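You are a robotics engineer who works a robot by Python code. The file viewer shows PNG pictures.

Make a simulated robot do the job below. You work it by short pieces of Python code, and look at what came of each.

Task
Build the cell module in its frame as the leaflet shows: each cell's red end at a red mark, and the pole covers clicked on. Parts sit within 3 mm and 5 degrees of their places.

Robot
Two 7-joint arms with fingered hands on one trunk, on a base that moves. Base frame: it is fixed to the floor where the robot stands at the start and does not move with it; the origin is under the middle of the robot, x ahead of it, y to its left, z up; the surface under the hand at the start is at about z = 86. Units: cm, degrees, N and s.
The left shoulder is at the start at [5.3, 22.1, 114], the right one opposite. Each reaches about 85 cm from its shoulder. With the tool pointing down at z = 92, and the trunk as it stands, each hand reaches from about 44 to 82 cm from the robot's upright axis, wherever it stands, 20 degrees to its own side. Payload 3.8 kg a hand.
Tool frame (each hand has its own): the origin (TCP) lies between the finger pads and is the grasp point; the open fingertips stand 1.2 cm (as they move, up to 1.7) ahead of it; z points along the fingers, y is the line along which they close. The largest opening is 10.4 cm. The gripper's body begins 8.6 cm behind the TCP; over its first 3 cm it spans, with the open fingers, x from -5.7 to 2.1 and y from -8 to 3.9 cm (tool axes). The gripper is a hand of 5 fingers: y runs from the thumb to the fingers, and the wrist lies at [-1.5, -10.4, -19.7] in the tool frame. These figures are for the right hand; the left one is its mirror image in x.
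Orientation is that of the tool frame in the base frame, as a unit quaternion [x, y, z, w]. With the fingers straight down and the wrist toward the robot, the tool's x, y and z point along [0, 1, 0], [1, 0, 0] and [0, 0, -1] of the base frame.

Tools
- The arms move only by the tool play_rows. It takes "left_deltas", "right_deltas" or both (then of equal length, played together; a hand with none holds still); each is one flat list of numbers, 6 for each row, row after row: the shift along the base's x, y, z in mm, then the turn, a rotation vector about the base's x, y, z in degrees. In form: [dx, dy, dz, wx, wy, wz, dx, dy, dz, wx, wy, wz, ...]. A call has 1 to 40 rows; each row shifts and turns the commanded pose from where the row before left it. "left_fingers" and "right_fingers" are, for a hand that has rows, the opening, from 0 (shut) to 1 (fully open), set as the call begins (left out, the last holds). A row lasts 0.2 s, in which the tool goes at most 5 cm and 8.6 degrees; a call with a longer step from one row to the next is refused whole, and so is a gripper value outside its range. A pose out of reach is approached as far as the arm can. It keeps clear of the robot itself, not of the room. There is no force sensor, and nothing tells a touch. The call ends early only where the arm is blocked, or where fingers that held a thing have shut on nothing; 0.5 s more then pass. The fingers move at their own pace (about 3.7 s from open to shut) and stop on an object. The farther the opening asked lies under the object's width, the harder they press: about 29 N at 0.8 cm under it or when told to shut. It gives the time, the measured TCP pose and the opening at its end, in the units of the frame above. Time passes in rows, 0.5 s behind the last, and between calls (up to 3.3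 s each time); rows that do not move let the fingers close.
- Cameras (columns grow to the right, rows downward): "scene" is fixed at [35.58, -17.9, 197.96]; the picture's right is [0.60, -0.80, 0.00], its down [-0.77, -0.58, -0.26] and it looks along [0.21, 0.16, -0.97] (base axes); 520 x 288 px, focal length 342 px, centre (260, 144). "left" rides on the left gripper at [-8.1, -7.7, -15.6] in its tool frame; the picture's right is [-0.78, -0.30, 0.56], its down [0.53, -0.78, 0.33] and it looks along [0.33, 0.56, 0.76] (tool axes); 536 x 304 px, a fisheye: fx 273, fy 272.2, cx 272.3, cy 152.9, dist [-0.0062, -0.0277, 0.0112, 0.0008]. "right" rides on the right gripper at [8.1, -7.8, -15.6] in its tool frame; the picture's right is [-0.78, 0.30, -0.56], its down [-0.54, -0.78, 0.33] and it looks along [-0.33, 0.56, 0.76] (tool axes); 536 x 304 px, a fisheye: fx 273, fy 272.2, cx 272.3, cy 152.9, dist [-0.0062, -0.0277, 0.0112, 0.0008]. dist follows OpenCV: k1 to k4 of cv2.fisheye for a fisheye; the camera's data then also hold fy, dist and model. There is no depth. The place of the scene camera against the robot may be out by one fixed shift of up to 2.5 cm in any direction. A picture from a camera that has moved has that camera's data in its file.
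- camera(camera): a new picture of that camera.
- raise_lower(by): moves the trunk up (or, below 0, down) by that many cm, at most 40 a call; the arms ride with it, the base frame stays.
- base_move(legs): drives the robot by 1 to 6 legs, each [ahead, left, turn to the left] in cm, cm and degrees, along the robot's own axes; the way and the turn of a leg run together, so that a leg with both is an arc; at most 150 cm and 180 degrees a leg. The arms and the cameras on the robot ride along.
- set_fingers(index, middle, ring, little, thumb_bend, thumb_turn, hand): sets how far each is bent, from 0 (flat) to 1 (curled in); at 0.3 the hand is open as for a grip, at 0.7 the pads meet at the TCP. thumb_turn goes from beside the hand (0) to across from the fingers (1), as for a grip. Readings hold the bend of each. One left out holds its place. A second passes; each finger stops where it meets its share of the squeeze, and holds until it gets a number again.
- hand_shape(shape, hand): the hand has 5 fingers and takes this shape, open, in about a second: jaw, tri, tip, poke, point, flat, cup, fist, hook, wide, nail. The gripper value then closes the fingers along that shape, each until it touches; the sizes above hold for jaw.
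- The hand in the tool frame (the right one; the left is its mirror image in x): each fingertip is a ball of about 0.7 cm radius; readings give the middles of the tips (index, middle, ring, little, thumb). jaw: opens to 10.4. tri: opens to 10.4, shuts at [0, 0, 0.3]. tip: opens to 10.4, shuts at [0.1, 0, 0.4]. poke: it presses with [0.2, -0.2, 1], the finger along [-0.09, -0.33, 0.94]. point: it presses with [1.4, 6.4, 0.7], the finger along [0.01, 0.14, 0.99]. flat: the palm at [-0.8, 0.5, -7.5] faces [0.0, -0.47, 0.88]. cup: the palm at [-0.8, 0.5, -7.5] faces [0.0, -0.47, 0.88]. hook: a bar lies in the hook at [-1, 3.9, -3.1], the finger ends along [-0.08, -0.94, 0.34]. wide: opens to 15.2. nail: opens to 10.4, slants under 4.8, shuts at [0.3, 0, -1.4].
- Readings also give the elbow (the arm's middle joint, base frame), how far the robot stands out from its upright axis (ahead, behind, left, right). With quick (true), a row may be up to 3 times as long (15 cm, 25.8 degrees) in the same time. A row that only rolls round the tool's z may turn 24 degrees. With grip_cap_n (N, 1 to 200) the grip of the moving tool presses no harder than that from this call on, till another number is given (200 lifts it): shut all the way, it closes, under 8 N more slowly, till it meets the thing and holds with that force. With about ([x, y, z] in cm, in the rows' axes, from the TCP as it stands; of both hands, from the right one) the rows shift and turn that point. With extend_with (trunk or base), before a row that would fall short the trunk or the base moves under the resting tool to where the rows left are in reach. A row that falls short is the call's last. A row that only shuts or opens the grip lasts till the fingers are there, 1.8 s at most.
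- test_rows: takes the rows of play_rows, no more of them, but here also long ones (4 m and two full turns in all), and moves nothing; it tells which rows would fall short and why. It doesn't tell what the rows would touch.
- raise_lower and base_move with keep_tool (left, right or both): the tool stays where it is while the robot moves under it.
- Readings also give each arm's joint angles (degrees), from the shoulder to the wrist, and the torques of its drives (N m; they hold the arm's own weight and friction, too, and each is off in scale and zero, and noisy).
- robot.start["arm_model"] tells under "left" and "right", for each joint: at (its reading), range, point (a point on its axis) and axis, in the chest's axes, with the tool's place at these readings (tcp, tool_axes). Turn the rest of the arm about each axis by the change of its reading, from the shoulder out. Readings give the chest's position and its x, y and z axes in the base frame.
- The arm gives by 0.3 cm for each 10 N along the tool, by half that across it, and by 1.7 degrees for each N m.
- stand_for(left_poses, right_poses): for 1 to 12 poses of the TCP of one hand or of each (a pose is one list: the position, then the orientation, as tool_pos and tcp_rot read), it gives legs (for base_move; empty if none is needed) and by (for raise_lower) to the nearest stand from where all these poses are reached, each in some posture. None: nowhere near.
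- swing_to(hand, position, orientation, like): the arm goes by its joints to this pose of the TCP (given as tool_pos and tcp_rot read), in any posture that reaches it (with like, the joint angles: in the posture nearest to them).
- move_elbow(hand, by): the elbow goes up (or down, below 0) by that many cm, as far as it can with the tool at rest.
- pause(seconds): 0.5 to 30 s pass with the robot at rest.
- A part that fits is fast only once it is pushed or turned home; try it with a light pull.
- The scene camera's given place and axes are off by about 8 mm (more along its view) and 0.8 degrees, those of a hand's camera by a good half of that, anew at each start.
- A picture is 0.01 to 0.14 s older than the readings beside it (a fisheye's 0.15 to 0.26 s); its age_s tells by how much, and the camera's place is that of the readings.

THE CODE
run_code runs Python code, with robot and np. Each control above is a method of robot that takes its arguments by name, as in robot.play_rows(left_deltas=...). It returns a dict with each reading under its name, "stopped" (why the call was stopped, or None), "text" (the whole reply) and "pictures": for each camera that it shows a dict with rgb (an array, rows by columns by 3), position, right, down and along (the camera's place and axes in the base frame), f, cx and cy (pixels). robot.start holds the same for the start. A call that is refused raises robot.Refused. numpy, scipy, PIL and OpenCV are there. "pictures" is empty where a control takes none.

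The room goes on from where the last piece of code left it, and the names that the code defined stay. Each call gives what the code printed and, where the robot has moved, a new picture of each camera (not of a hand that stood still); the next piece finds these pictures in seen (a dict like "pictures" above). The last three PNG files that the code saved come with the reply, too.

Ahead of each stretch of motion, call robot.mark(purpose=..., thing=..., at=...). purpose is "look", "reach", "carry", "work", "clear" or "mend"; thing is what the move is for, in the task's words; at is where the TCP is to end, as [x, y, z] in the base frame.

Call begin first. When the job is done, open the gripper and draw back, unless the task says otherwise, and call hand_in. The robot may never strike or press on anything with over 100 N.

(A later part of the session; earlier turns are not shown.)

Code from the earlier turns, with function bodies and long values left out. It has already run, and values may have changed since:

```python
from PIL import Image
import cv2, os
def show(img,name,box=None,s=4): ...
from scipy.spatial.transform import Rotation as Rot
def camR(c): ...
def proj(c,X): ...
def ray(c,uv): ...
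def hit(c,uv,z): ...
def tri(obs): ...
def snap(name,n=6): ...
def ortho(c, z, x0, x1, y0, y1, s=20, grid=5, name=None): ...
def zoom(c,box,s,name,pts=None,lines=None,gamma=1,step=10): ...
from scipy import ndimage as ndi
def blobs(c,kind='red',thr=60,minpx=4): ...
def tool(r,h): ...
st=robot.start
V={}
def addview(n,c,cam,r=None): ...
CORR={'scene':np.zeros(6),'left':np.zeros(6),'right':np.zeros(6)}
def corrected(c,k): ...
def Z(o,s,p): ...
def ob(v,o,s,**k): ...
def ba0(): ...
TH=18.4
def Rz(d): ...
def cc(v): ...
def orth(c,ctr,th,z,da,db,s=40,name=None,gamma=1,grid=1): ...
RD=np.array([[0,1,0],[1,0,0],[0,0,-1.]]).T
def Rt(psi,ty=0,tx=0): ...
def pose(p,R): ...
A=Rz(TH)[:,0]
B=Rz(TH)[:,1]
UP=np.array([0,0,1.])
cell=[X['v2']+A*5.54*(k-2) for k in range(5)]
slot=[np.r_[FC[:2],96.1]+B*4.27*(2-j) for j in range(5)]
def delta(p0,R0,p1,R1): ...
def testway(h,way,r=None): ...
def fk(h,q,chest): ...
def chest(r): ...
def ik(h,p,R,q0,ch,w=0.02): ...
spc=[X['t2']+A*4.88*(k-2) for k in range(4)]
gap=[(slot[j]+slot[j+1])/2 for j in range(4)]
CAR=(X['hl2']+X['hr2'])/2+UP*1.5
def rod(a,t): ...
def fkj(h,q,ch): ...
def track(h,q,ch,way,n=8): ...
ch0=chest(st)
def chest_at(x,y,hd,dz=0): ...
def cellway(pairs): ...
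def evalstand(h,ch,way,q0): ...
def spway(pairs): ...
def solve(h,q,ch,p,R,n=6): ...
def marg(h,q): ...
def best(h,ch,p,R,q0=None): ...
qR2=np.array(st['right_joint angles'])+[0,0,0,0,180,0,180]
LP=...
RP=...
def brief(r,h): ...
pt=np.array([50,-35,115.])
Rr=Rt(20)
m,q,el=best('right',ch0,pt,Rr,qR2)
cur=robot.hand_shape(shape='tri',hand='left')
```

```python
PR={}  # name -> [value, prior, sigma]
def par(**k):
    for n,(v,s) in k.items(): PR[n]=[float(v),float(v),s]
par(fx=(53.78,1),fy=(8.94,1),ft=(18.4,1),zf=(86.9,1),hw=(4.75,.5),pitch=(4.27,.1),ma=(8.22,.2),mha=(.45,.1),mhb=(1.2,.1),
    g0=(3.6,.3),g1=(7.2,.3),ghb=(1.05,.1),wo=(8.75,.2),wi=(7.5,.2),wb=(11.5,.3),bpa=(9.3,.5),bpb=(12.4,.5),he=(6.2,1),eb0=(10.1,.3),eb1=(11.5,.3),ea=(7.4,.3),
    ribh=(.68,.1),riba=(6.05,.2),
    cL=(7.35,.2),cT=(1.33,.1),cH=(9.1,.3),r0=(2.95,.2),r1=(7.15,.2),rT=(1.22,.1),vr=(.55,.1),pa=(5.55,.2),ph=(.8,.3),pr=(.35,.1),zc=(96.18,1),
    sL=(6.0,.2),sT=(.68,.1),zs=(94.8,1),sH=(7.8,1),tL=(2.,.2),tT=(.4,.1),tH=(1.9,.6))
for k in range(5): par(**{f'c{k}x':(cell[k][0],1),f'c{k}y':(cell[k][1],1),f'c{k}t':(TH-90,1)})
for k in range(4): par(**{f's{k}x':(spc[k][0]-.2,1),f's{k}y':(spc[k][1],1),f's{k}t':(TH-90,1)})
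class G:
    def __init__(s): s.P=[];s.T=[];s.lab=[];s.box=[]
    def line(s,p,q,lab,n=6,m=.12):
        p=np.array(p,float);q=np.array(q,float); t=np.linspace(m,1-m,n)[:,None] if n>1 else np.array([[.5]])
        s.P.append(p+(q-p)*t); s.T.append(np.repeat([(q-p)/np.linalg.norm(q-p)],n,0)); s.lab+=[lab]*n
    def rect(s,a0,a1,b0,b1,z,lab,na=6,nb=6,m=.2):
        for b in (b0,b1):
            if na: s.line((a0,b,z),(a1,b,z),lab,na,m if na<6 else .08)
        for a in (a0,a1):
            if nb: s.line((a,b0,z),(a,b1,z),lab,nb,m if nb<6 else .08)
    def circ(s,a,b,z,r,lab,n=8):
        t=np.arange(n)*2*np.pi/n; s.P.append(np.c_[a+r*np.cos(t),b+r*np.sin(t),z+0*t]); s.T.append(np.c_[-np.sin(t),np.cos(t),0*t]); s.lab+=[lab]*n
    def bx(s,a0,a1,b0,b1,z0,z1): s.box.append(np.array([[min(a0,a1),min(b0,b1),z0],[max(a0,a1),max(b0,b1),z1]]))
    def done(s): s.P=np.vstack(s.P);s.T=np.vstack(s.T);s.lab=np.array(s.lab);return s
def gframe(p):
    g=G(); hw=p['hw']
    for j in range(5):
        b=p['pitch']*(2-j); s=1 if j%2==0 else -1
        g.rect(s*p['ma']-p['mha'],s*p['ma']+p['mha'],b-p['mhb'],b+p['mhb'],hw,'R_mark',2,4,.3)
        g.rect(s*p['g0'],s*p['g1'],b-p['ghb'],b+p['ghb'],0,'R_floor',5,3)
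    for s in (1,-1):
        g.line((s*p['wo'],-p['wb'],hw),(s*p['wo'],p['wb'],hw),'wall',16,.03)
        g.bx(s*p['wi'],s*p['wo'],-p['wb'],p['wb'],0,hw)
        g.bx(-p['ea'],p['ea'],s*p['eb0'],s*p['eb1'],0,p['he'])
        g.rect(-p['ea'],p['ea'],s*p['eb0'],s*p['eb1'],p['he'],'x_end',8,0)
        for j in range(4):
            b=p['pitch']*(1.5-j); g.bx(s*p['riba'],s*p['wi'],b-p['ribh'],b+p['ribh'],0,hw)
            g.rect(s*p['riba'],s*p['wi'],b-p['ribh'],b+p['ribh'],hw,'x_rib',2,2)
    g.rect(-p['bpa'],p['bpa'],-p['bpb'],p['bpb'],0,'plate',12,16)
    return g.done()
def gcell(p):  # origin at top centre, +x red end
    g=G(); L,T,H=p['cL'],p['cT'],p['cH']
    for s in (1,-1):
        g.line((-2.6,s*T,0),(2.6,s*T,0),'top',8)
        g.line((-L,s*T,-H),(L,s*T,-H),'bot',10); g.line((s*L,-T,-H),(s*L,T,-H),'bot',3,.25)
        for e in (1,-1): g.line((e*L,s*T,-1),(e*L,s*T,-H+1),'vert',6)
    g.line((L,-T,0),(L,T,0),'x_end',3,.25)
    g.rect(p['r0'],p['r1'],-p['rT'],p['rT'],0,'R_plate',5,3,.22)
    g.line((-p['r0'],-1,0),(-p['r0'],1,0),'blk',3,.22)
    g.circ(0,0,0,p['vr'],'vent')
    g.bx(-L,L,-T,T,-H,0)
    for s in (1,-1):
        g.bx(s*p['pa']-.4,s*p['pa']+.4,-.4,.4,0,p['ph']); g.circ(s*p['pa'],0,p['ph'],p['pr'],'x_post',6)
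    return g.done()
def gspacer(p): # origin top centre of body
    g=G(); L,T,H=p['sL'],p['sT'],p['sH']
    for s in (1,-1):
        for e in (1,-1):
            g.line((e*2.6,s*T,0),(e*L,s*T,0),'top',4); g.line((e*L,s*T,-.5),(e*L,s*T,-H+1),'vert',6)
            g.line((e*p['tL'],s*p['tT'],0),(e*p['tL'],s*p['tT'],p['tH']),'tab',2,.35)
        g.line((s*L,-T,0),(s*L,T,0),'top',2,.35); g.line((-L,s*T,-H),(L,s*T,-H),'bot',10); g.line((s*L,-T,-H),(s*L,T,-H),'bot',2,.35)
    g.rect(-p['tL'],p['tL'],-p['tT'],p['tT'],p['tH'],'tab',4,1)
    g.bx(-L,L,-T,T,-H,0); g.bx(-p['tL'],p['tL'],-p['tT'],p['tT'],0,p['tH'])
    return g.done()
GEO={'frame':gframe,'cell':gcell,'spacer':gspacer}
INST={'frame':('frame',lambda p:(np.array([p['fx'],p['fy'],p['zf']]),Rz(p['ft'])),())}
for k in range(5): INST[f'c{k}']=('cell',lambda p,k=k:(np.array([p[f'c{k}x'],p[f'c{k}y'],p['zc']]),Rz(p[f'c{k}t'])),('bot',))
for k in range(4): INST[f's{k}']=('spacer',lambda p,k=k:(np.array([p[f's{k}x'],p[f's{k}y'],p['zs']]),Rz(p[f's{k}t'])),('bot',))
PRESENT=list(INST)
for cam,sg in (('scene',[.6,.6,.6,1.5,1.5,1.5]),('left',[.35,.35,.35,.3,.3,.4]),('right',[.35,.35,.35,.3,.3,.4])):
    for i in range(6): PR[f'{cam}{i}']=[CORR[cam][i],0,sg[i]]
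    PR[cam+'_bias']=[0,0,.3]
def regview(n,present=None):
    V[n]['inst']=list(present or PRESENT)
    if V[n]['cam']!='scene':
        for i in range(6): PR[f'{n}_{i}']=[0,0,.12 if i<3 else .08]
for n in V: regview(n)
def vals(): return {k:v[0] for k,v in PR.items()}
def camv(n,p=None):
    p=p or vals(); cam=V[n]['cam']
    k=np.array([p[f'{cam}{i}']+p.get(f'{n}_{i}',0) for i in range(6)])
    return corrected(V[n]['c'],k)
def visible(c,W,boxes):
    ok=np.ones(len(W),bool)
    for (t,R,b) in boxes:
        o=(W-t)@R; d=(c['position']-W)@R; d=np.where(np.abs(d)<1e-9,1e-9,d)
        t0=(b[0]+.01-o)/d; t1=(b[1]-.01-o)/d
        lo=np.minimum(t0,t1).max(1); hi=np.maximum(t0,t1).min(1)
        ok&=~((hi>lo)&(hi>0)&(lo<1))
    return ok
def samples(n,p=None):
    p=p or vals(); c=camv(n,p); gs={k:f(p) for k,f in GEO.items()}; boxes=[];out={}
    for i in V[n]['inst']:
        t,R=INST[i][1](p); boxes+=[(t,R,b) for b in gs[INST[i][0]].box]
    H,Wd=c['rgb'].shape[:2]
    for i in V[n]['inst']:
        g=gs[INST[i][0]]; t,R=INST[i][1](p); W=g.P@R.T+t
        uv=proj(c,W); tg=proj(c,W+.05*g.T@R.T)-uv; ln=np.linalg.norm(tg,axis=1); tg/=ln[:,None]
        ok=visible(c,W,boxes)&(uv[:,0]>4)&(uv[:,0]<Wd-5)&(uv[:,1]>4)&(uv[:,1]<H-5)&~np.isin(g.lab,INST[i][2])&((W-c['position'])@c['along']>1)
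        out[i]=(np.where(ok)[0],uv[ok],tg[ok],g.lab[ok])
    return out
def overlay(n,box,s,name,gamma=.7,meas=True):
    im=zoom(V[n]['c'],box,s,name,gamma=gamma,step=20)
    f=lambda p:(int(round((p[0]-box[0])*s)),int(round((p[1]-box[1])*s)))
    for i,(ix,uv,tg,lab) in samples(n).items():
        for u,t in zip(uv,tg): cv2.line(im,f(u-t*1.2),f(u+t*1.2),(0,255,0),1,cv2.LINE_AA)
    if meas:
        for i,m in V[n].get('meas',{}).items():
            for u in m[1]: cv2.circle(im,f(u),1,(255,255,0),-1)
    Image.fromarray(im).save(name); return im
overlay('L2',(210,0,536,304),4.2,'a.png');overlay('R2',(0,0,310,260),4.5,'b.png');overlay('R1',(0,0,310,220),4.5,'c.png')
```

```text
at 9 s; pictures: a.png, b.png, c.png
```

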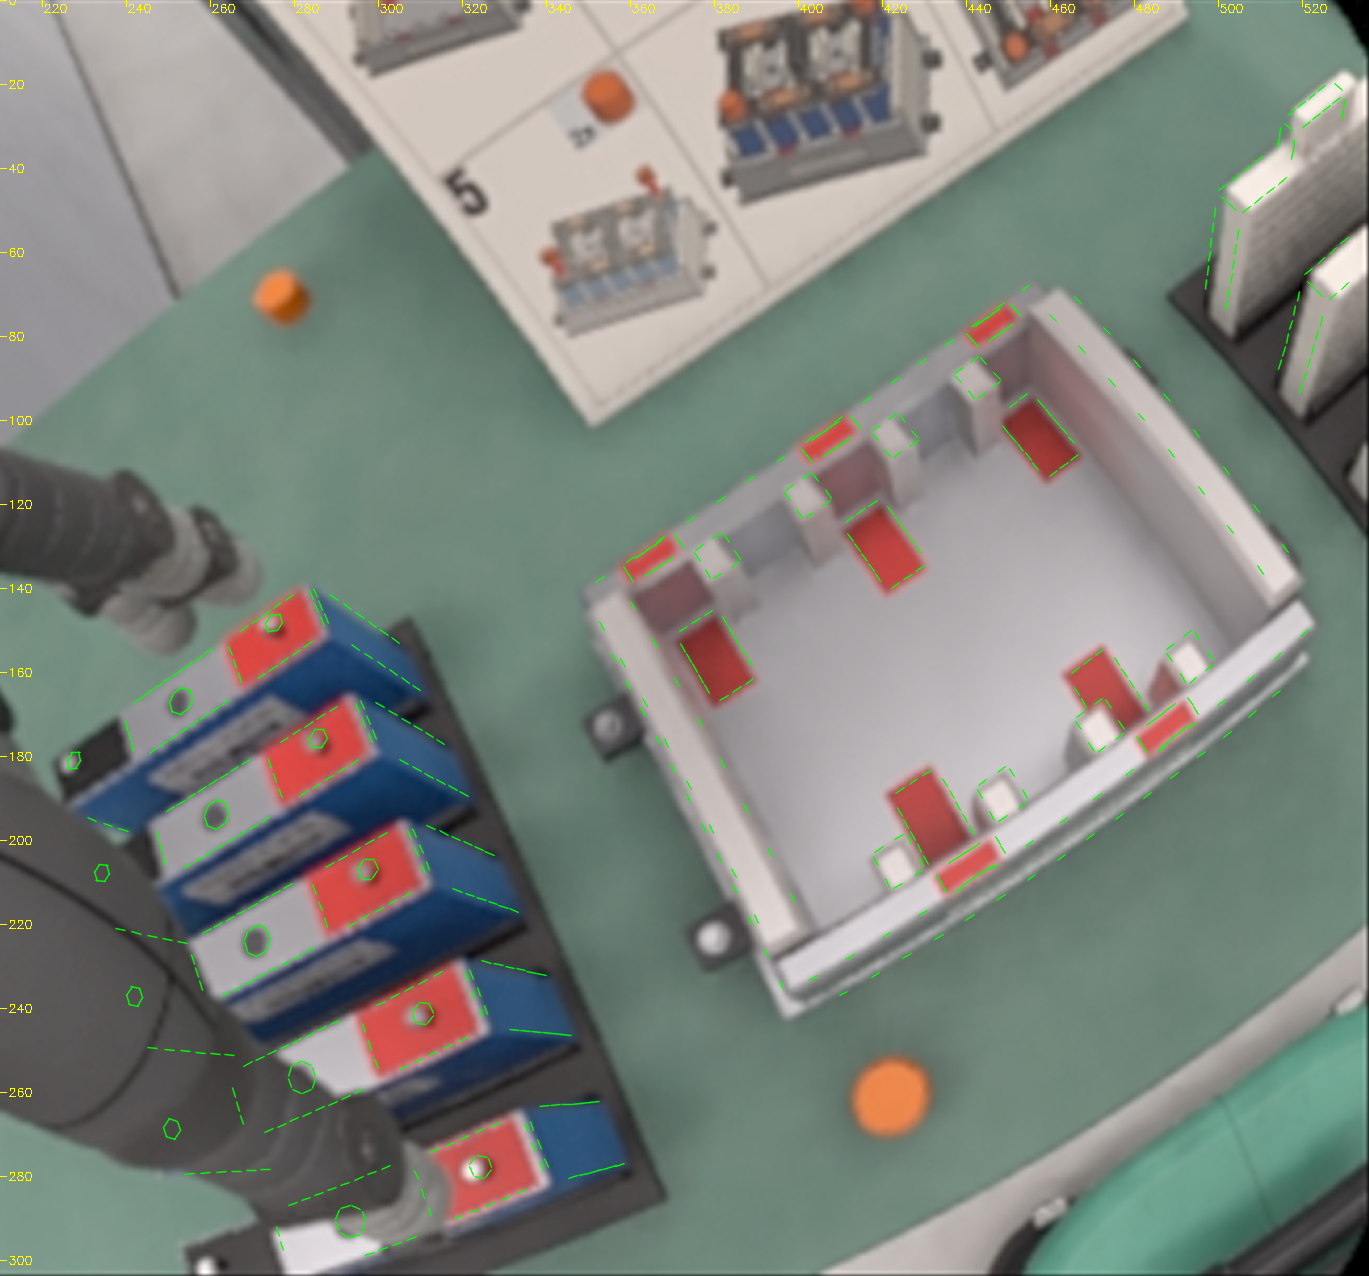

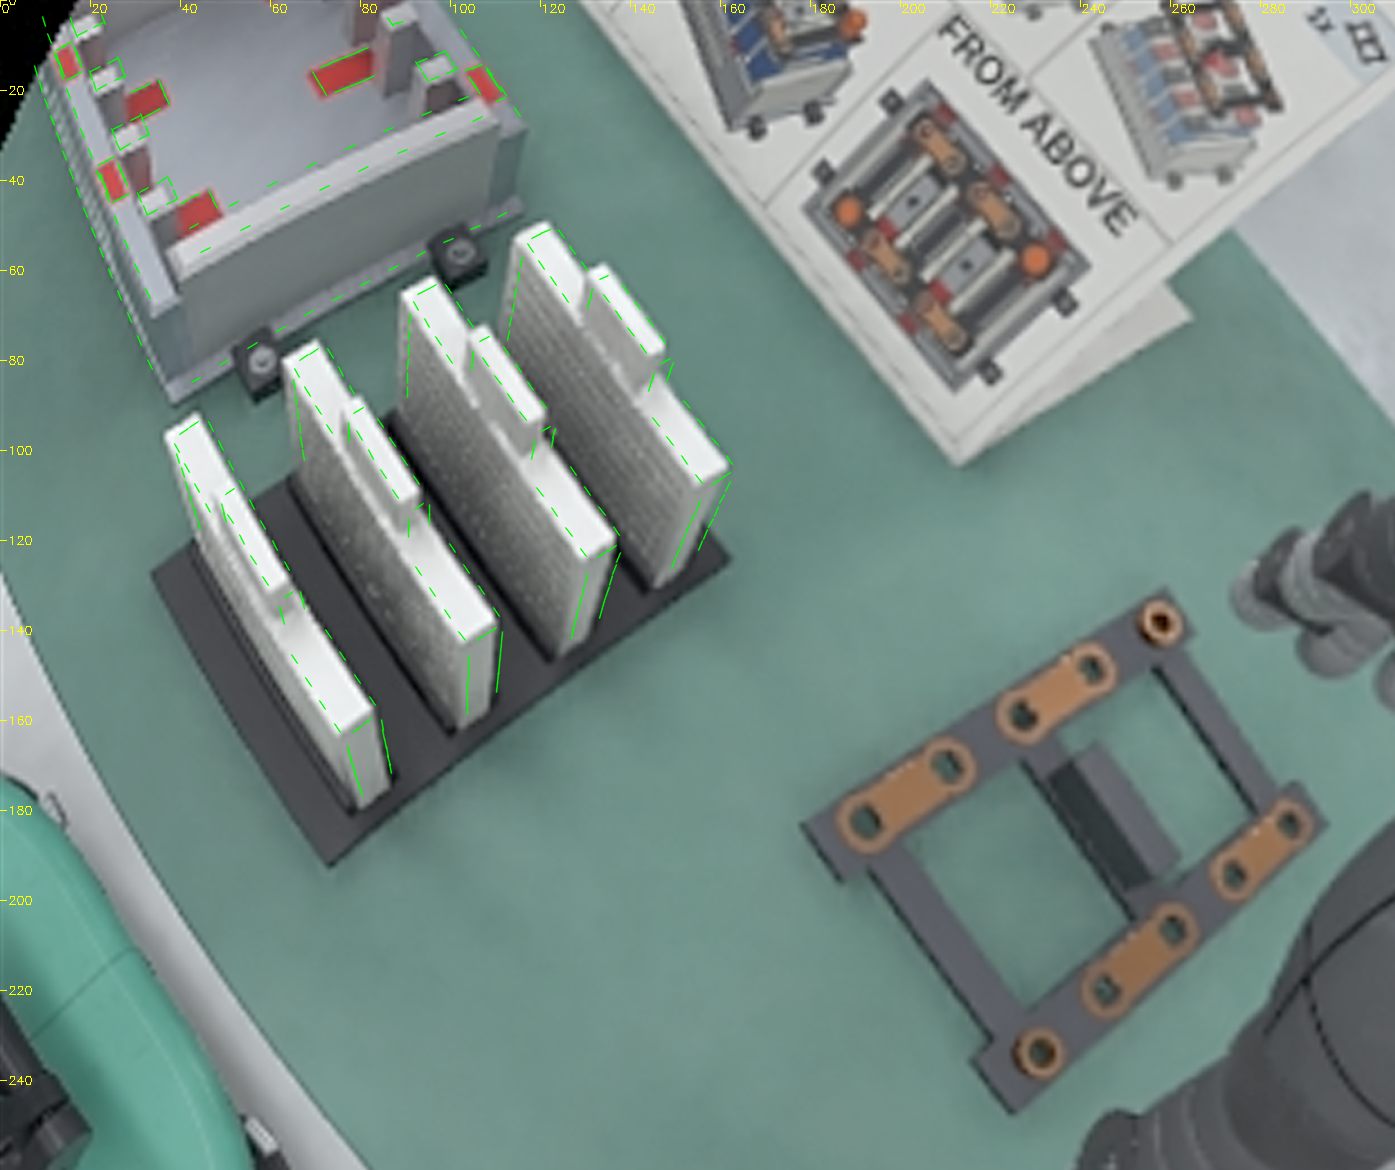

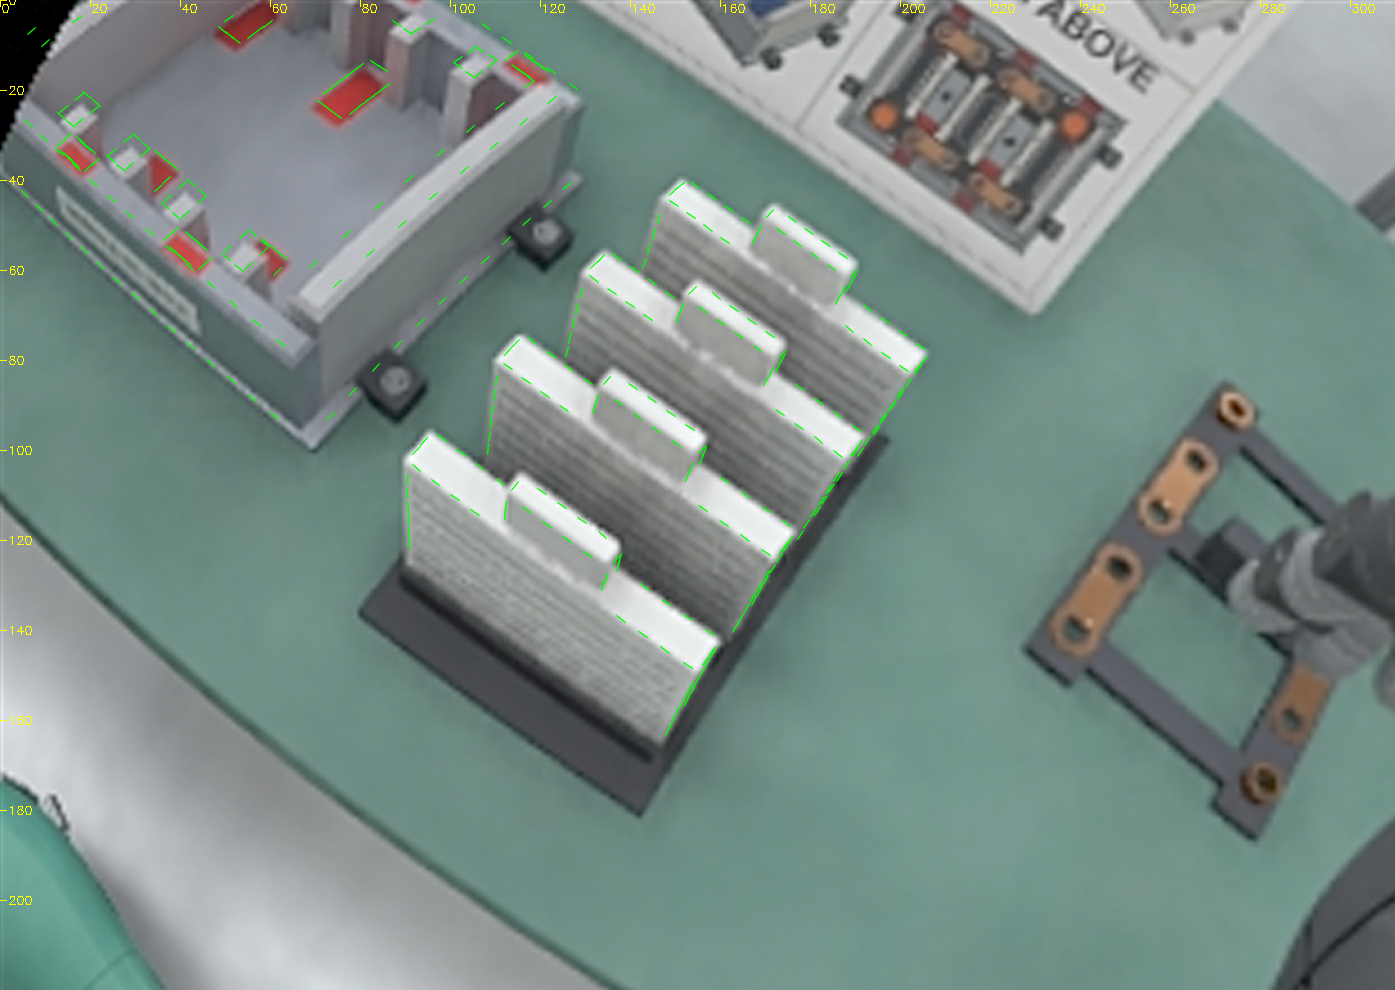

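```python
par(kx=(81.36,1),ky=(-34.6,1),kt=(11.8,2),kz=(86.6,1),kh=(.5,.1),ko=(1.12,.1),kcz=(.05,.05),krh=(.7,.3),kri=(.5,.1),kro=(.9,.2),kw=(1.3,.2),kl=(10.1,.4),
    hx=(.65,.2),hy=(3,.3),hz=(2.,.5),kxw=(.75,.2),kxp=(8.54,.2))
def gcar(p):
    g=G()
    for s in (1,-1):
        for j in range(-2,3):
            a=j*p['pitch'];b=s*p['pa']
            if j==2*s:
                g.circ(a,b,p['krh'],p['kri'],'C_ring'); g.bx(a-.9,a+.9,b-.9,b+.9,0,p['krh'])
            else:
                g.circ(a,b,p['kcz'],p['kh'],'C_hole')
                d=s*(1 if (j*s)%2 else -1)
                t=np.radians([-90,-45,0,45,90]); g.P.append(np.c_[a+d*p['ko']*np.cos(t),b+p['ko']*np.sin(t),p['kcz']+0*t]); g.T.append(np.c_[-d*np.sin(t),np.cos(t),0*t]); g.lab+=['C_out']*5
        g.line((-p['kl'],s*(p['pa']+p['kw']),0),(p['kl'],s*(p['pa']+p['kw']),0),'x_bar',10)
        for e in (1,-1):
            g.line((e*p['kl'],s*(p['pa']-p['kw']),0),(e*p['kl'],s*(p['pa']+p['kw']),0),'x_bar',2,.3)
    g.rect(-p['hx'],p['hx'],-p['hy'],p['hy'],p['hz'],'handle',1,6); g.bx(-p['hx'],p['hx'],-p['hy'],p['hy'],0,p['hz'])
    return g.done()
GEO['car']=gcar
INST['car']=('car',lambda p:(np.array([p['kx'],p['ky'],p['kz']]),Rz(p['kt'])),())
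PRESENT.append('car')
for n in V: V[n]['inst'].append('car')
def polymask(shape,polys):
    m=np.zeros(shape[:2],np.uint8)
    for q in polys: cv2.fillPoly(m,[np.array(q,np.int32)],1)
    return m
HL=[(0,195),(60,200),(125,135),(185,97),(250,112),(275,130),(270,148),(250,160),(232,168),(200,175),(235,200),(258,230),(280,255),(303,260),(322,282),(318,304),(0,304)]
HR=[(544-x-3,y) for x,y in HL]
for n in V:
    sh=V[n]['c']['rgb'].shape
    if V[n]['cam']=='left': V[n]['mask']=polymask(sh,[HL,[(505,0),(536,0),(536,40)]])
    if V[n]['cam']=='right': V[n]['mask']=polymask(sh,[HR,[(0,0),(28,0),(0,48)]])
V['S0']['mask']=polymask((288,520),[[(0,0),(158,60),(158,84),(135,84),(128,116),(120,126),(0,126)],[(262,165),(315,165),(335,150),(358,180),(340,288),(290,215),(290,190),(262,182)]])
V['S1']['mask']=polymask((288,520),[[(0,0),(158,60),(158,84),(135,84),(128,116),(120,126),(0,126)]])
V['S2']['mask']=polymask((288,520),[[(50,110),(120,86),(160,88),(160,108),(142,112),(142,142),(120,146),(50,160)]])
def measure(n,rng=2.0,only=None):
    v=V[n]; img=v['c']['rgb'].astype(np.float32); out=dict(v.get('meas',{})) if only else {}
    offs=np.arange(-rng-1.5,rng+1.51,.25)
    for i,(ix,uv,tg,lab) in samples(n).items():
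        if only and i not in only: continue
        out.pop(i,None)
        if not len(ix): continue
        nr=np.c_[-tg[:,1],tg[:,0]]
        prof=0
        for dt in (-.7,0,.7):
            Q=(uv[:,None]+tg[:,None]*dt+nr[:,None]*offs[None,:,None]).astype(np.float32)
            prof=prof+cv2.remap(img,Q[...,0].copy(),Q[...,1].copy(),cv2.INTER_CUBIC)/3
        K=[]
        for k in range(len(ix)):
            if lab[k].startswith('x_') or v['mask'][int(uv[k,1]),int(uv[k,0])]: continue
            pr=prof[k]
            if lab[k][:2]=='R_': f=(pr[:,0]-pr[:,1])[:,None]
            elif lab[k][:2]=='C_': f=(pr[:,0]-pr[:,2])[:,None]
            else: f=pr
            gm=np.linalg.norm(ndi.gaussian_filter1d(f,1.5,axis=0,order=1,mode='nearest'),axis=1)*4
            pk=[j for j in range(4,len(offs)-4) if gm[j]>=gm[j-1] and gm[j]>gm[j+1] and abs(offs[j])<=rng and gm[j]>10]
            if not pk: continue
            j=max(pk,key=lambda j:gm[j]*np.exp(-.5*(offs[j]/rng)**2))
            if gm[j]<.6*gm.max(): continue
            w=np.clip(gm[j-4:j+5]-.6*gm[j],0,None); o=(w*offs[j-4:j+5]).sum()/w.sum()
            l0,l1=pr[j-4].mean(),pr[j+4].mean()
            K.append((ix[k],*(uv[k]+nr[k]*o),*nr[k],(l1-l0)/(l1+l0+1)))
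        if K:
            K=np.array(K); out[i]=(K[:,0].astype(int),K[:,1:3],K[:,3:5],K[:,5])
    v['meas']=out
class Trace(dict):
    def __init__(s,d): super().__init__(d); s.used=set()
    def __getitem__(s,k): s.used.add(k); return dict.__getitem__(s,k)
    def get(s,k,d=None):
        if k in s: s.used.add(k)
        return dict.get(s,k,d)
def fit(views=None,free=None,iters=4,sig=.45,verbose=True):
    views=views or list(V); p=vals()
    blocks=[(n,i) for n in views for i in V[n].get('meas',{}) if i in V[n]['inst']]
    def dep(f): t=Trace(p); f(t); return t.used
    gd={k:dep(f) for k,f in GEO.items()}; idp={i:dep(INST[i][1]) for i in {b[1] for b in blocks}}; vd={n:dep(lambda t:camv(n,t))|{V[n]['cam']+'_bias'} for n in views}
    bd=[gd[INST[i][0]]|idp[i]|vd[n] for n,i in blocks]
    names=sorted(set().union(*bd))
    if free is not None: names=[k for k in names if free(k)]
    def rb(b,p,gs,cs):
        n,i=b; ix,uv,nr,sg=V[n]['meas'][i]; t,R=INST[i][1](p)
        return ((proj(cs[n],gs[INST[i][0]].P[ix]@R.T+t)-uv)*nr).sum(1)+sg*p[V[n]['cam']+'_bias']
    st_=np.cumsum([0]+[len(V[n]['meas'][i][0]) for n,i in blocks])
    ps=np.array([PR[k][2] for k in names]); p0=np.array([PR[k][1] for k in names])
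    for it in range(iters):
        gs={k:f(p) for k,f in GEO.items()}; cs={n:camv(n,p) for n in views}
        r=np.concatenate([rb(b,p,gs,cs) for b in blocks]); J=np.zeros((len(r),len(names)))
        for j,k in enumerate(names):
            q=dict(p); q[k]+=1e-3
            g2={a:(GEO[a](q) if k in gd[a] else gs[a]) for a in gs}; c2={n:(camv(n,q) if k in vd[n] else cs[n]) for n in views}
            for bi,b in enumerate(blocks):
                if k in bd[bi]: J[st_[bi]:st_[bi+1],j]=(rb(b,q,g2,c2)-r[st_[bi]:st_[bi+1]])*1e3
        w=1/(1+(r/.35)**2)/sig**2; x=np.array([p[k] for k in names])
        Hs=(J*w[:,None]).T@J+np.diag(1/ps**2)
        x=x-np.linalg.solve(Hs,J.T@(w*r)+(x-p0)/ps**2)
        for k,v in zip(names,x): p[k]=v
    for k in names: PR[k][0]=p[k]
    global SD; SD=dict(zip(names,np.sqrt(np.diag(np.linalg.inv(Hs)))))
    if verbose: print('n',len(r),'mad',np.median(np.abs(r)).round(3))
def pp(f): print('  '.join(f'{k}={PR[k][0]:.2f}±{SD.get(k,0):.2f}' for k in PR if f(k)))
PR['bpb'][0]=12.8
for rng in (2.5,2,1.5,1.2):
    for n in V: measure(n,rng)
    fit()
pp(lambda k:True)
overlay('L2',(210,0,536,304),4.2,'a.png');overlay('R2',(0,0,310,260),4.5,'b.png')
```

```text
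n 4055 mad 0.112
n 4070 mad 0.101
n 4101 mad 0.1
n 4109 mad 0.1
fx=53.85±0.14  fy=8.94±0.14  ft=18.44±0.15  zf=86.69±0.26  hw=4.81±0.03  pitch=4.28±0.02  ma=8.27±0.03  mha=0.44±0.01  mhb=1.20±0.01  g0=3.39±0.02  g1=6.92±0.03  ghb=1.08±0.01  wo=8.74±0.03  wi=7.50±0.20  wb=11.50±0.30  bpa=9.16±0.04  bpb=12.65±0.05  he=6.20±1.00  eb0=10.10±0.30  eb1=11.50±0.30  ea=7.40±0.30  ribh=0.68±0.10  riba=6.05±0.20  cL=7.30±0.03  cT=1.34±0.01  cH=9.10±0.30  r0=2.95±0.02  r1=7.15±0.03  rT=1.27±0.01  vr=0.58±0.01  pa=5.58±0.02  ph=0.80±0.30  pr=0.35±0.10  zc=95.87±0.25  sL=5.96±0.02  sT=0.67±0.01  zs=95.44±0.24  sH=7.80±1.00  tL=1.96±0.01  tT=0.37±0.01  tH=2.18±0.02  c0x=35.40±0.20  c0y=32.13±0.21  c0t=-71.61±0.27  c1x=40.68±0.19  c1y=33.89±0.21  c1t=-71.24±0.21  c2x=45.96±0.18  c2y=35.66±0.21  c2t=-71.07±0.22  c3x=51.24±0.18  c3y=37.41±0.21  c3t=-70.91±0.23  c4x=56.52±0.18  c4y=39.17±0.22  c4t=-70.88±0.24  s0x=52.22±0.14  s0y=-18.36±0.13  s0t=-71.53±0.18  s1x=56.75±0.13  s1y=-16.83±0.13  s1t=-71.53±0.18  s2x=61.29±0.13  s2y=-15.32±0.13  s2t=-71.52±0.18  s3x=65.81±0.13  s3y=-13.81±0.13  s3t=-71.54±0.18  scene0=-0.54±0.09  scene1=-0.33±0.08  scene2=-0.14±0.15  scene3=1.80±0.20  scene4=-0.45±0.20  scene5=0.97±0.36  scene_bias=-0.40±0.04  left0=0.21±0.13  left1=0.40±0.12  left2=0.17±0.14  left3=0.11±0.19  left4=-0.15±0.17  left5=0.43±0.21  left_bias=-0.65±0.10  right0=0.37±0.12  right1=-0.19±0.10  right2=-0.08±0.13  right3=0.14±0.17  right4=0.17±0.16  right5=-0.40±0.21  right_bias=-0.15±0.07  L0_0=0.03±0.09  L0_1=0.07±0.09  L0_2=-0.01±0.09  L0_3=-0.05±0.06  L0_4=0.02±0.07  L0_5=0.00±0.06  R0_0=-0.00±0.08  R0_1=-0.04±0.08  R0_2=0.05±0.07  R0_3=0.04±0.06  R0_4=0.03±0.07  R0_5=-0.04±0.06  R1_0=-0.05±0.08  R1_1=-0.01±0.07  R1_2=-0.07±0.07  R1_3=-0.01±0.06  R1_4=-0.01±0.06  R1_5=-0.03±0.05  R2_0=0.09±0.08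  R2_1=0.03±0.08  R2_2=0.01±0.07  R2_3=-0.02±0.06  R2_4=-0.01±0.06  R2_5=0.06±0.06  L2_0=-0.01±0.09  L2_1=-0.03±0.09  L2_2=0.03±0.09  L2_3=0.06±0.06  L2_4=-0.03±0.07  L2_5=0.02±0.06  kx=81.19±0.17  ky=-34.79±0.17  kt=11.70±0.16  kz=86.90±0.27  kh=0.55±0.01  ko=1.28±0.01  kcz=0.04±0.05  krh=0.66±0.06  kri=1.05±0.02  kro=0.90±0.00  kw=1.30±0.20  kl=10.10±0.40  hx=0.84±0.02  hy=3.24±0.06  hz=2.72±0.06  kxw=0.75±0.00  kxp=8.54±0.00
at 9 s; pictures: a.png, b.png
```

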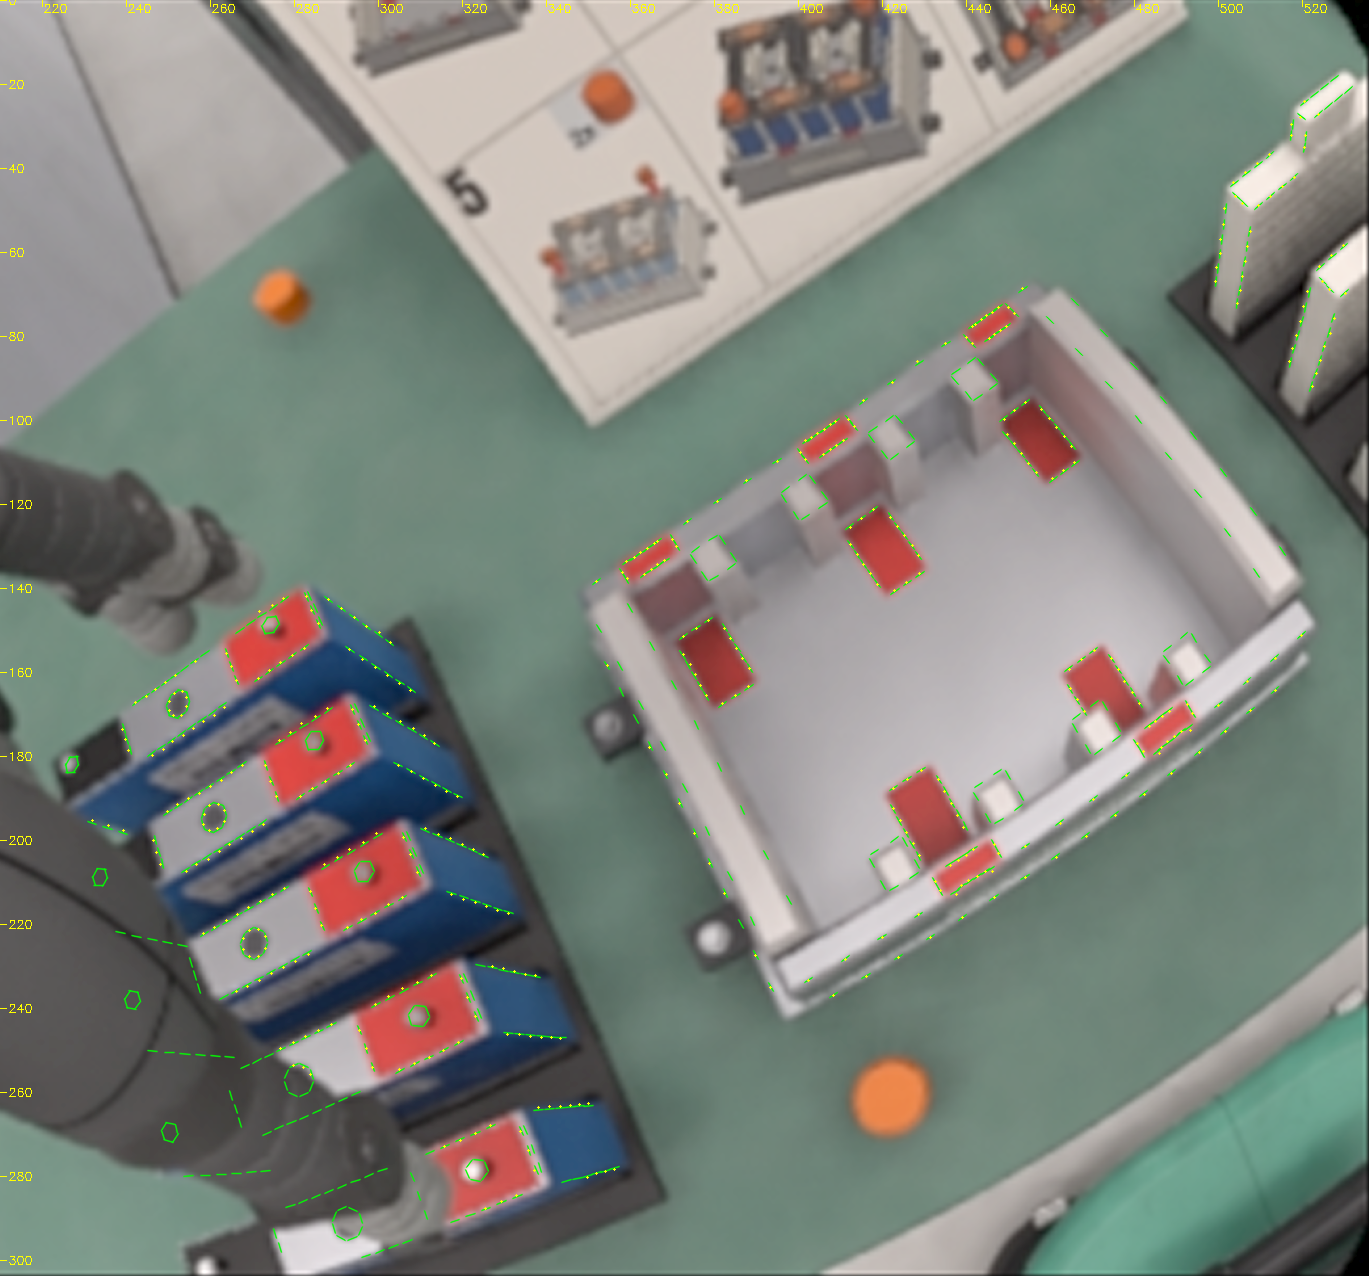

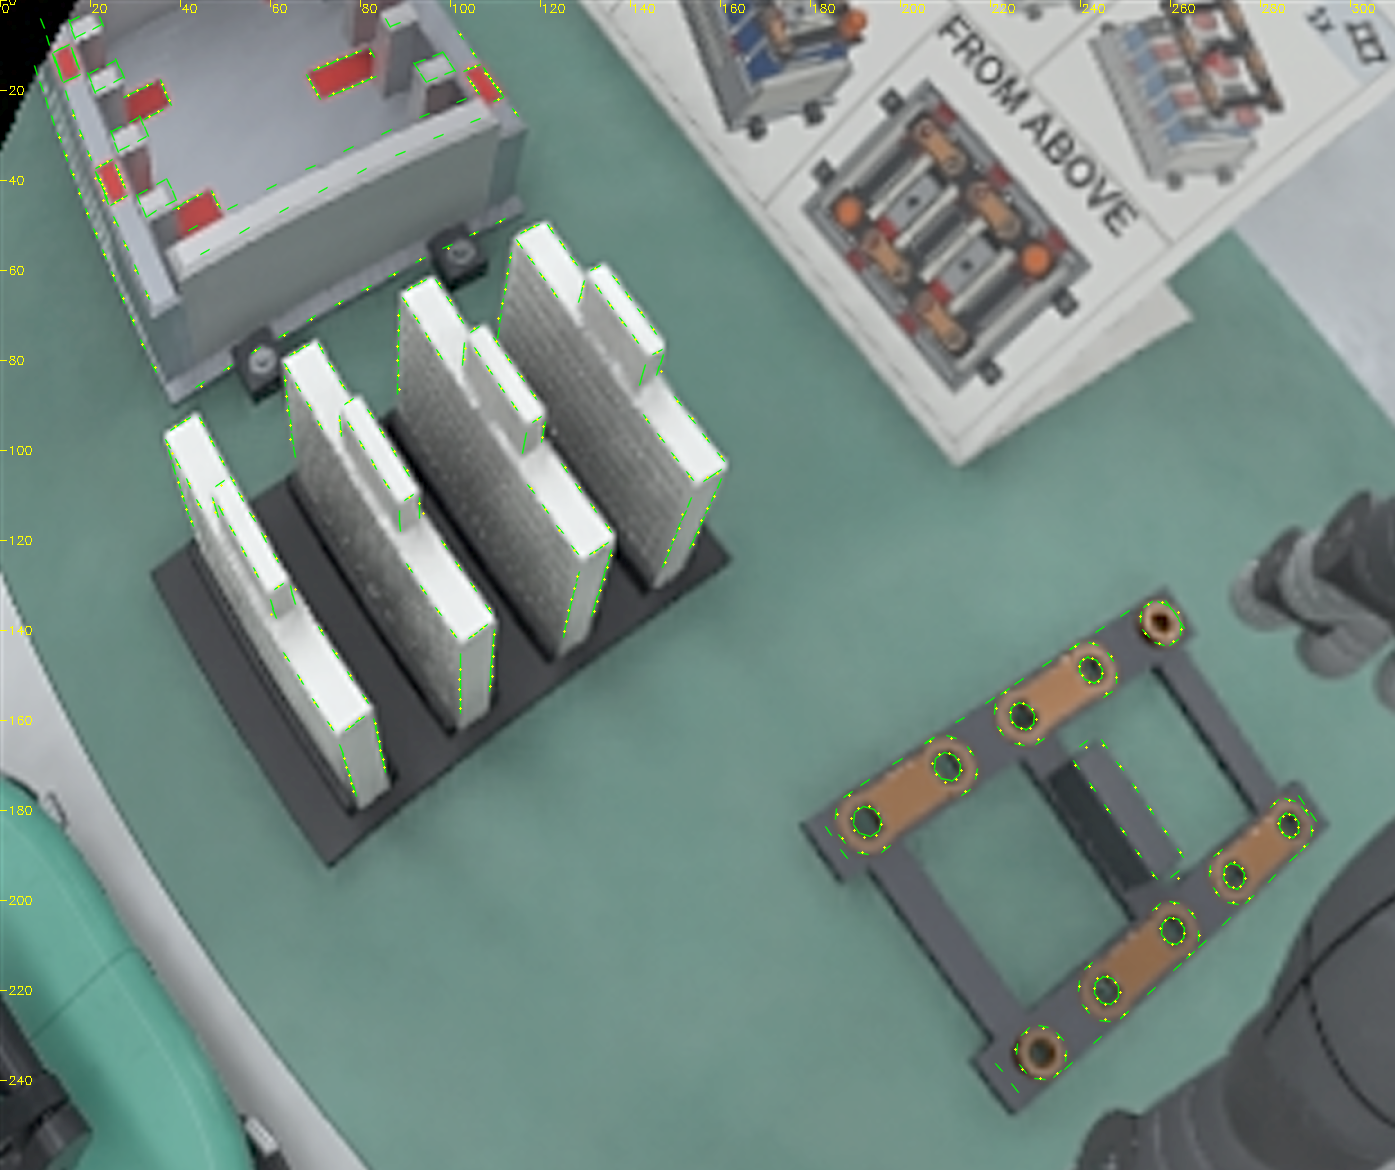

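```python
TH=18.44;A=Rz(TH)[:,0];B=Rz(TH)[:,1]
for k in range(5): PR[f'c{k}t']=[TH-90,TH-90,.1]
CMD={'left':(np.array([43.25,21.55,115.8]),Rt(18.4)),'right':(np.array([65.05,-37.13,114.93]),Rt(38.35))}
LOG=[]
def pathrows(p0,R0_,way,v=3.5,w=7.5,blend=3.,acc=3,nmin=2):
    P=[np.array(p0,float)]+[np.array(x[0],float) for x in way]; Rs=[R0_]+[x[1] for x in way]
    rv=[np.zeros(3)]
    for a,b in zip(Rs[:-1],Rs[1:]): rv.append(rv[-1]+np.degrees(Rot.from_matrix(b@a.T).as_rotvec()))
    Y=np.c_[np.array(P),np.array(rv)]
    vs=[x[2] if len(x)>2 else v for x in way]
    d=np.array([max(np.linalg.norm(y[:3])/vv,np.linalg.norm(y[3:])/w,1e-3) for y,vv in zip(np.diff(Y,axis=0),vs)])
    if d.sum()<nmin: d*=nmin/d.sum()
    T=np.r_[0,np.cumsum(d)]; N=int(np.ceil(T[-1]-1e-6)); T*=N/T[-1]
    S=np.stack([np.interp(np.arange(N+1),T,Y[:,i]) for i in range(6)],1)
    D=np.diff(S,axis=0)
    if acc>1: D=np.stack([np.convolve(D[:,i],np.ones(acc)/acc) for i in range(6)],1)
    for it in range(4):   # make the end orientation exact
        R=R0_
        for r in D: R=Rot.from_rotvec(np.radians(r[3:])).as_matrix()@R
        e=np.degrees(Rot.from_matrix(Rs[-1]@R.T).as_rotvec()); m=min(len(D),4); D[-m:,3:]+=e/m
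    return D
def go(h,way,f=None,cap=None,test=False,pad=0,**kw):
    global cur
    p0,R0_=CMD[h]; D=pathrows(p0,R0_,way,**kw) if way else np.zeros((1,6))
    if pad: D=np.vstack([D,np.zeros((pad,6))])
    rows=[float(x) for x in (D*[10,10,10,1,1,1]).ravel()]
    t=robot.test_rows(**{h+'_deltas':rows})['text'].split('\n')[0]
    if test or 'every row' not in t:
        print(len(D),'rows;',t)
        if not test: raise RuntimeError('not in reach')
        return p0+np.cumsum(D[:,:3],0)
    k={h+'_deltas':rows}
    if f is not None: k[h+'_fingers']=float(f)
    if cap is not None: k['grip_cap_n']=cap
    cur=robot.play_rows(**k)
    if way: CMD[h]=(np.array(way[-1][0],float),way[-1][1])
    p,R=tool(cur,h); e=p-CMD[h][0]; er=np.degrees(Rot.from_matrix(R@CMD[h][1].T).as_rotvec())
    LOG.append((h,CMD[h],cur))
    print(len(D),'rows t',cur['time'],'stop',cur['stopped'],'pos',p,'err abz',np.array([e@A,e@B,e[2]]),'rot',er,'w',cur[h+'_width'],'\n  q',cur[h+'_joint angles'],'tq',cur[h+'_joint torques'],'\n  tips',[cur[h+'_fingertips'][i] for i in (0,1,4)],{k:v for k,v in cur.items() if k not in st})
    if cur['stopped']: raise RuntimeError('stopped: '+cur['text'])
    return cur
def cpos(k): return np.array([PR[f'c{k}x'][0],PR[f'c{k}y'][0],PR['zc'][0]])
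def mark(purpose,thing,at): robot.mark(purpose=purpose,thing=thing,at=[round(float(x),1) for x in at])
mark('reach','first cell',cpos(4)-UP*.3)
go('left',[(cpos(4)+UP*7,Rt(TH)),(cpos(4)+UP*3,Rt(TH),2)],f=.42)
addview('L3',snap('left'),'left',cur);regview('L3')
im=overlay('L3',(150,0,536,304),3.6,'a.png')
```

```text
12 rows t 11.9 stop None pos [56.46 39.29 98.87] err abz [-0.02  0.13  0.  ] rot [ 0.    0.   -0.05] w 4.38 
  q [71.0, 48.2, -34.6, 70.7, 55.0, -77.1, 6.5] tq [20.05, 2.37, 4.92, 4.71, 0.13, 0.53, 0.03] 
  tips [[-0.89, 2.92, 0.42], [0.9, 2.97, 0.41], [0.05, -2.94, 0.26]] {"left joints allow a turn about the tool's z of": [50.0, -100.0]}
at 12 s; pictures: scene, left, a.png
```

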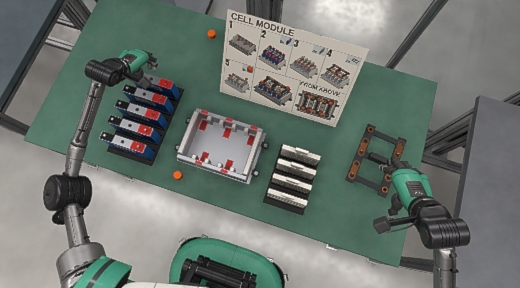

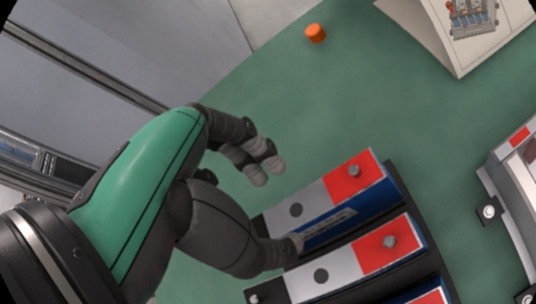

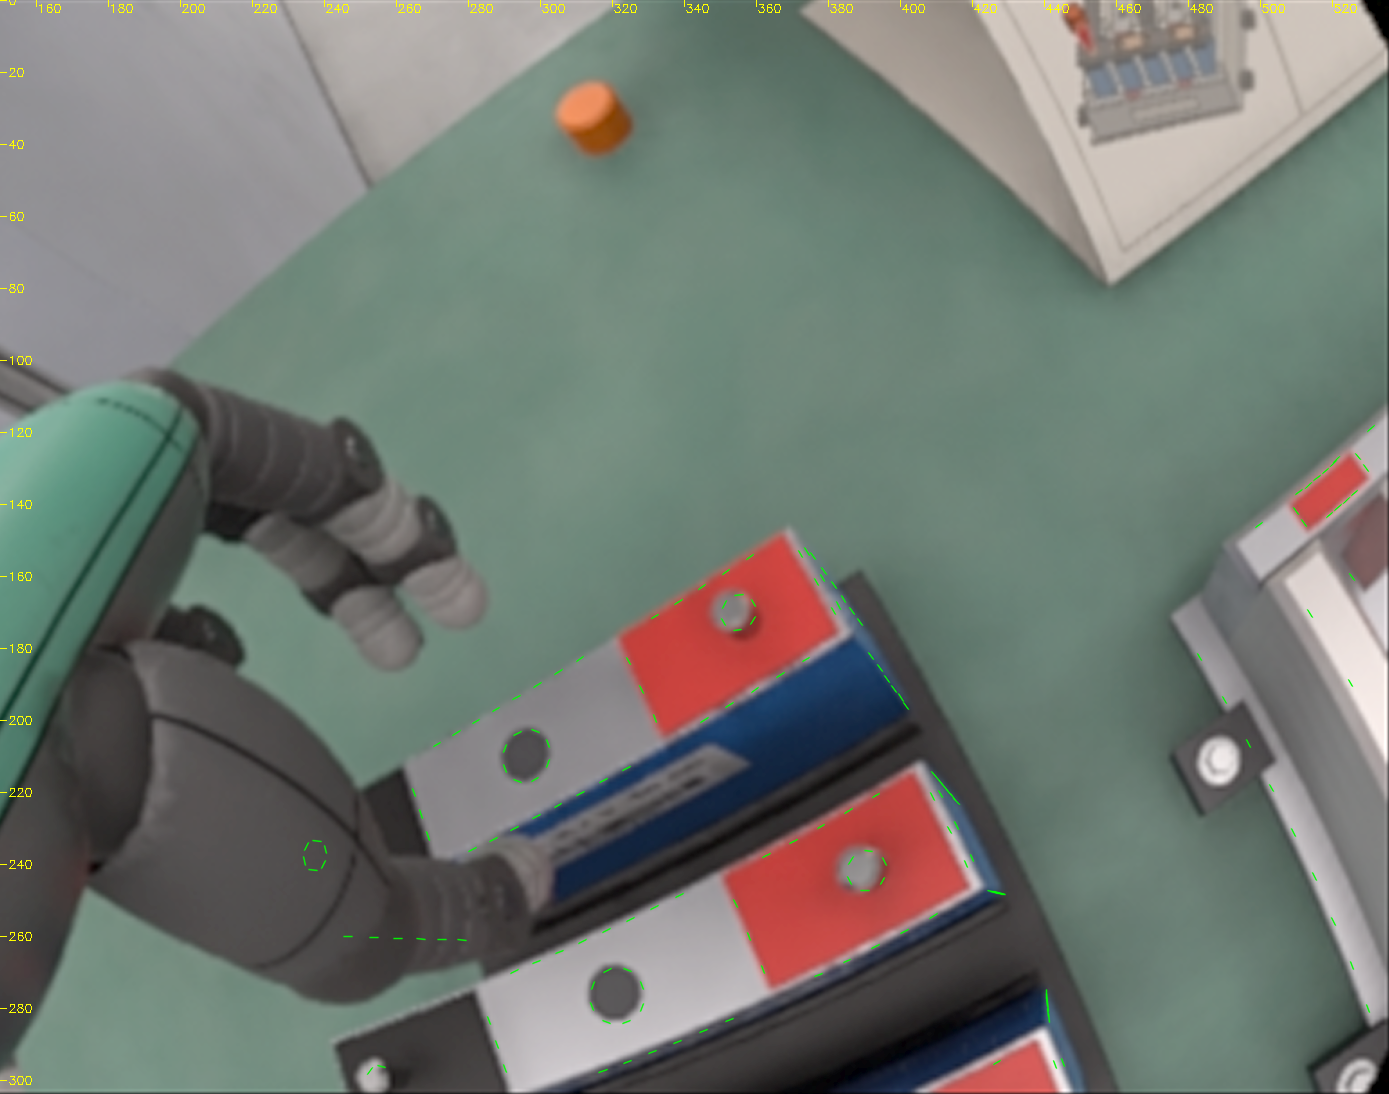

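```python
HL2=[(0,195),(60,200),(125,135),(185,97),(252,112),(278,138),(290,160),(286,178),(268,190),(246,188),(222,165),(222,185),(250,208),(264,232),(298,227),(309,245),(300,268),(275,276),(245,284),(200,270),(175,250),(160,304),(0,304)]
V['L3']['mask']=polymask((304,536),[HL2])
Sx=snap('scene')
for rng in (2,1.5):
    measure('L3',rng); fit()
pp(lambda k:k[:4]=='left' or k[0] in 'cfz' or k[:2]=='L3')
c=corrected(Sx,np.array([PR[f'scene{i}'][0] for i in range(6)]))
p,R=CMD['left']
T=lambda *x:p+R@np.array(x,float)
zoom(c,(100,35,175,100),14,'a.png',gamma=.6,pts=proj(c,p+np.array(cur['left_fingertips'])@R.T))
c=camv('L3')
ls=[(T(0,y,-6),T(0,y,0)) for y in (-3,-4,-5,-6)]+[(T(0,-3,z),T(0,-6,z)) for z in (0,-2,-4,-6)]+[(T(-.9,y,-6),T(-.9,y,0)) for y in (3,4,5,6)]+[(T(-.9,3,z),T(-.9,6,z)) for z in (0,-2,-4,-6)]
zoom(c,(180,100,340,304),6.5,'b.png',gamma=.6,pts=proj(c,p+np.array(cur['left_fingertips'])@R.T),lines=ls)
```

```text
n 4237 mad 0.101
n 4239 mad 0.101
fx=53.88±0.13  fy=9.01±0.13  ft=18.26±0.08  zf=86.64±0.24  cL=7.35±0.02  cT=1.33±0.01  cH=9.11±0.30  zc=95.79±0.23  zs=95.40±0.23  c0x=35.45±0.15  c0y=32.31±0.16  c0t=-71.60±0.09  c1x=40.77±0.14  c1y=34.07±0.16  c1t=-71.55±0.09  c2x=46.07±0.14  c2y=35.81±0.16  c2t=-71.55±0.09  c3x=51.38±0.14  c3y=37.58±0.16  c3t=-71.53±0.08  c4x=56.68±0.14  c4y=39.33±0.17  c4t=-71.44±0.08  left0=0.07±0.11  left1=0.45±0.10  left2=0.07±0.10  left3=0.06±0.17  left4=-0.15±0.15  left5=0.43±0.20  left_bias=-0.75±0.09  L3_0=-0.03±0.10  L3_1=0.07±0.10  L3_2=0.08±0.08  L3_3=0.02±0.06  L3_4=-0.05±0.06  L3_5=-0.03±0.07
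at 12 s; pictures: a.png, b.png
```

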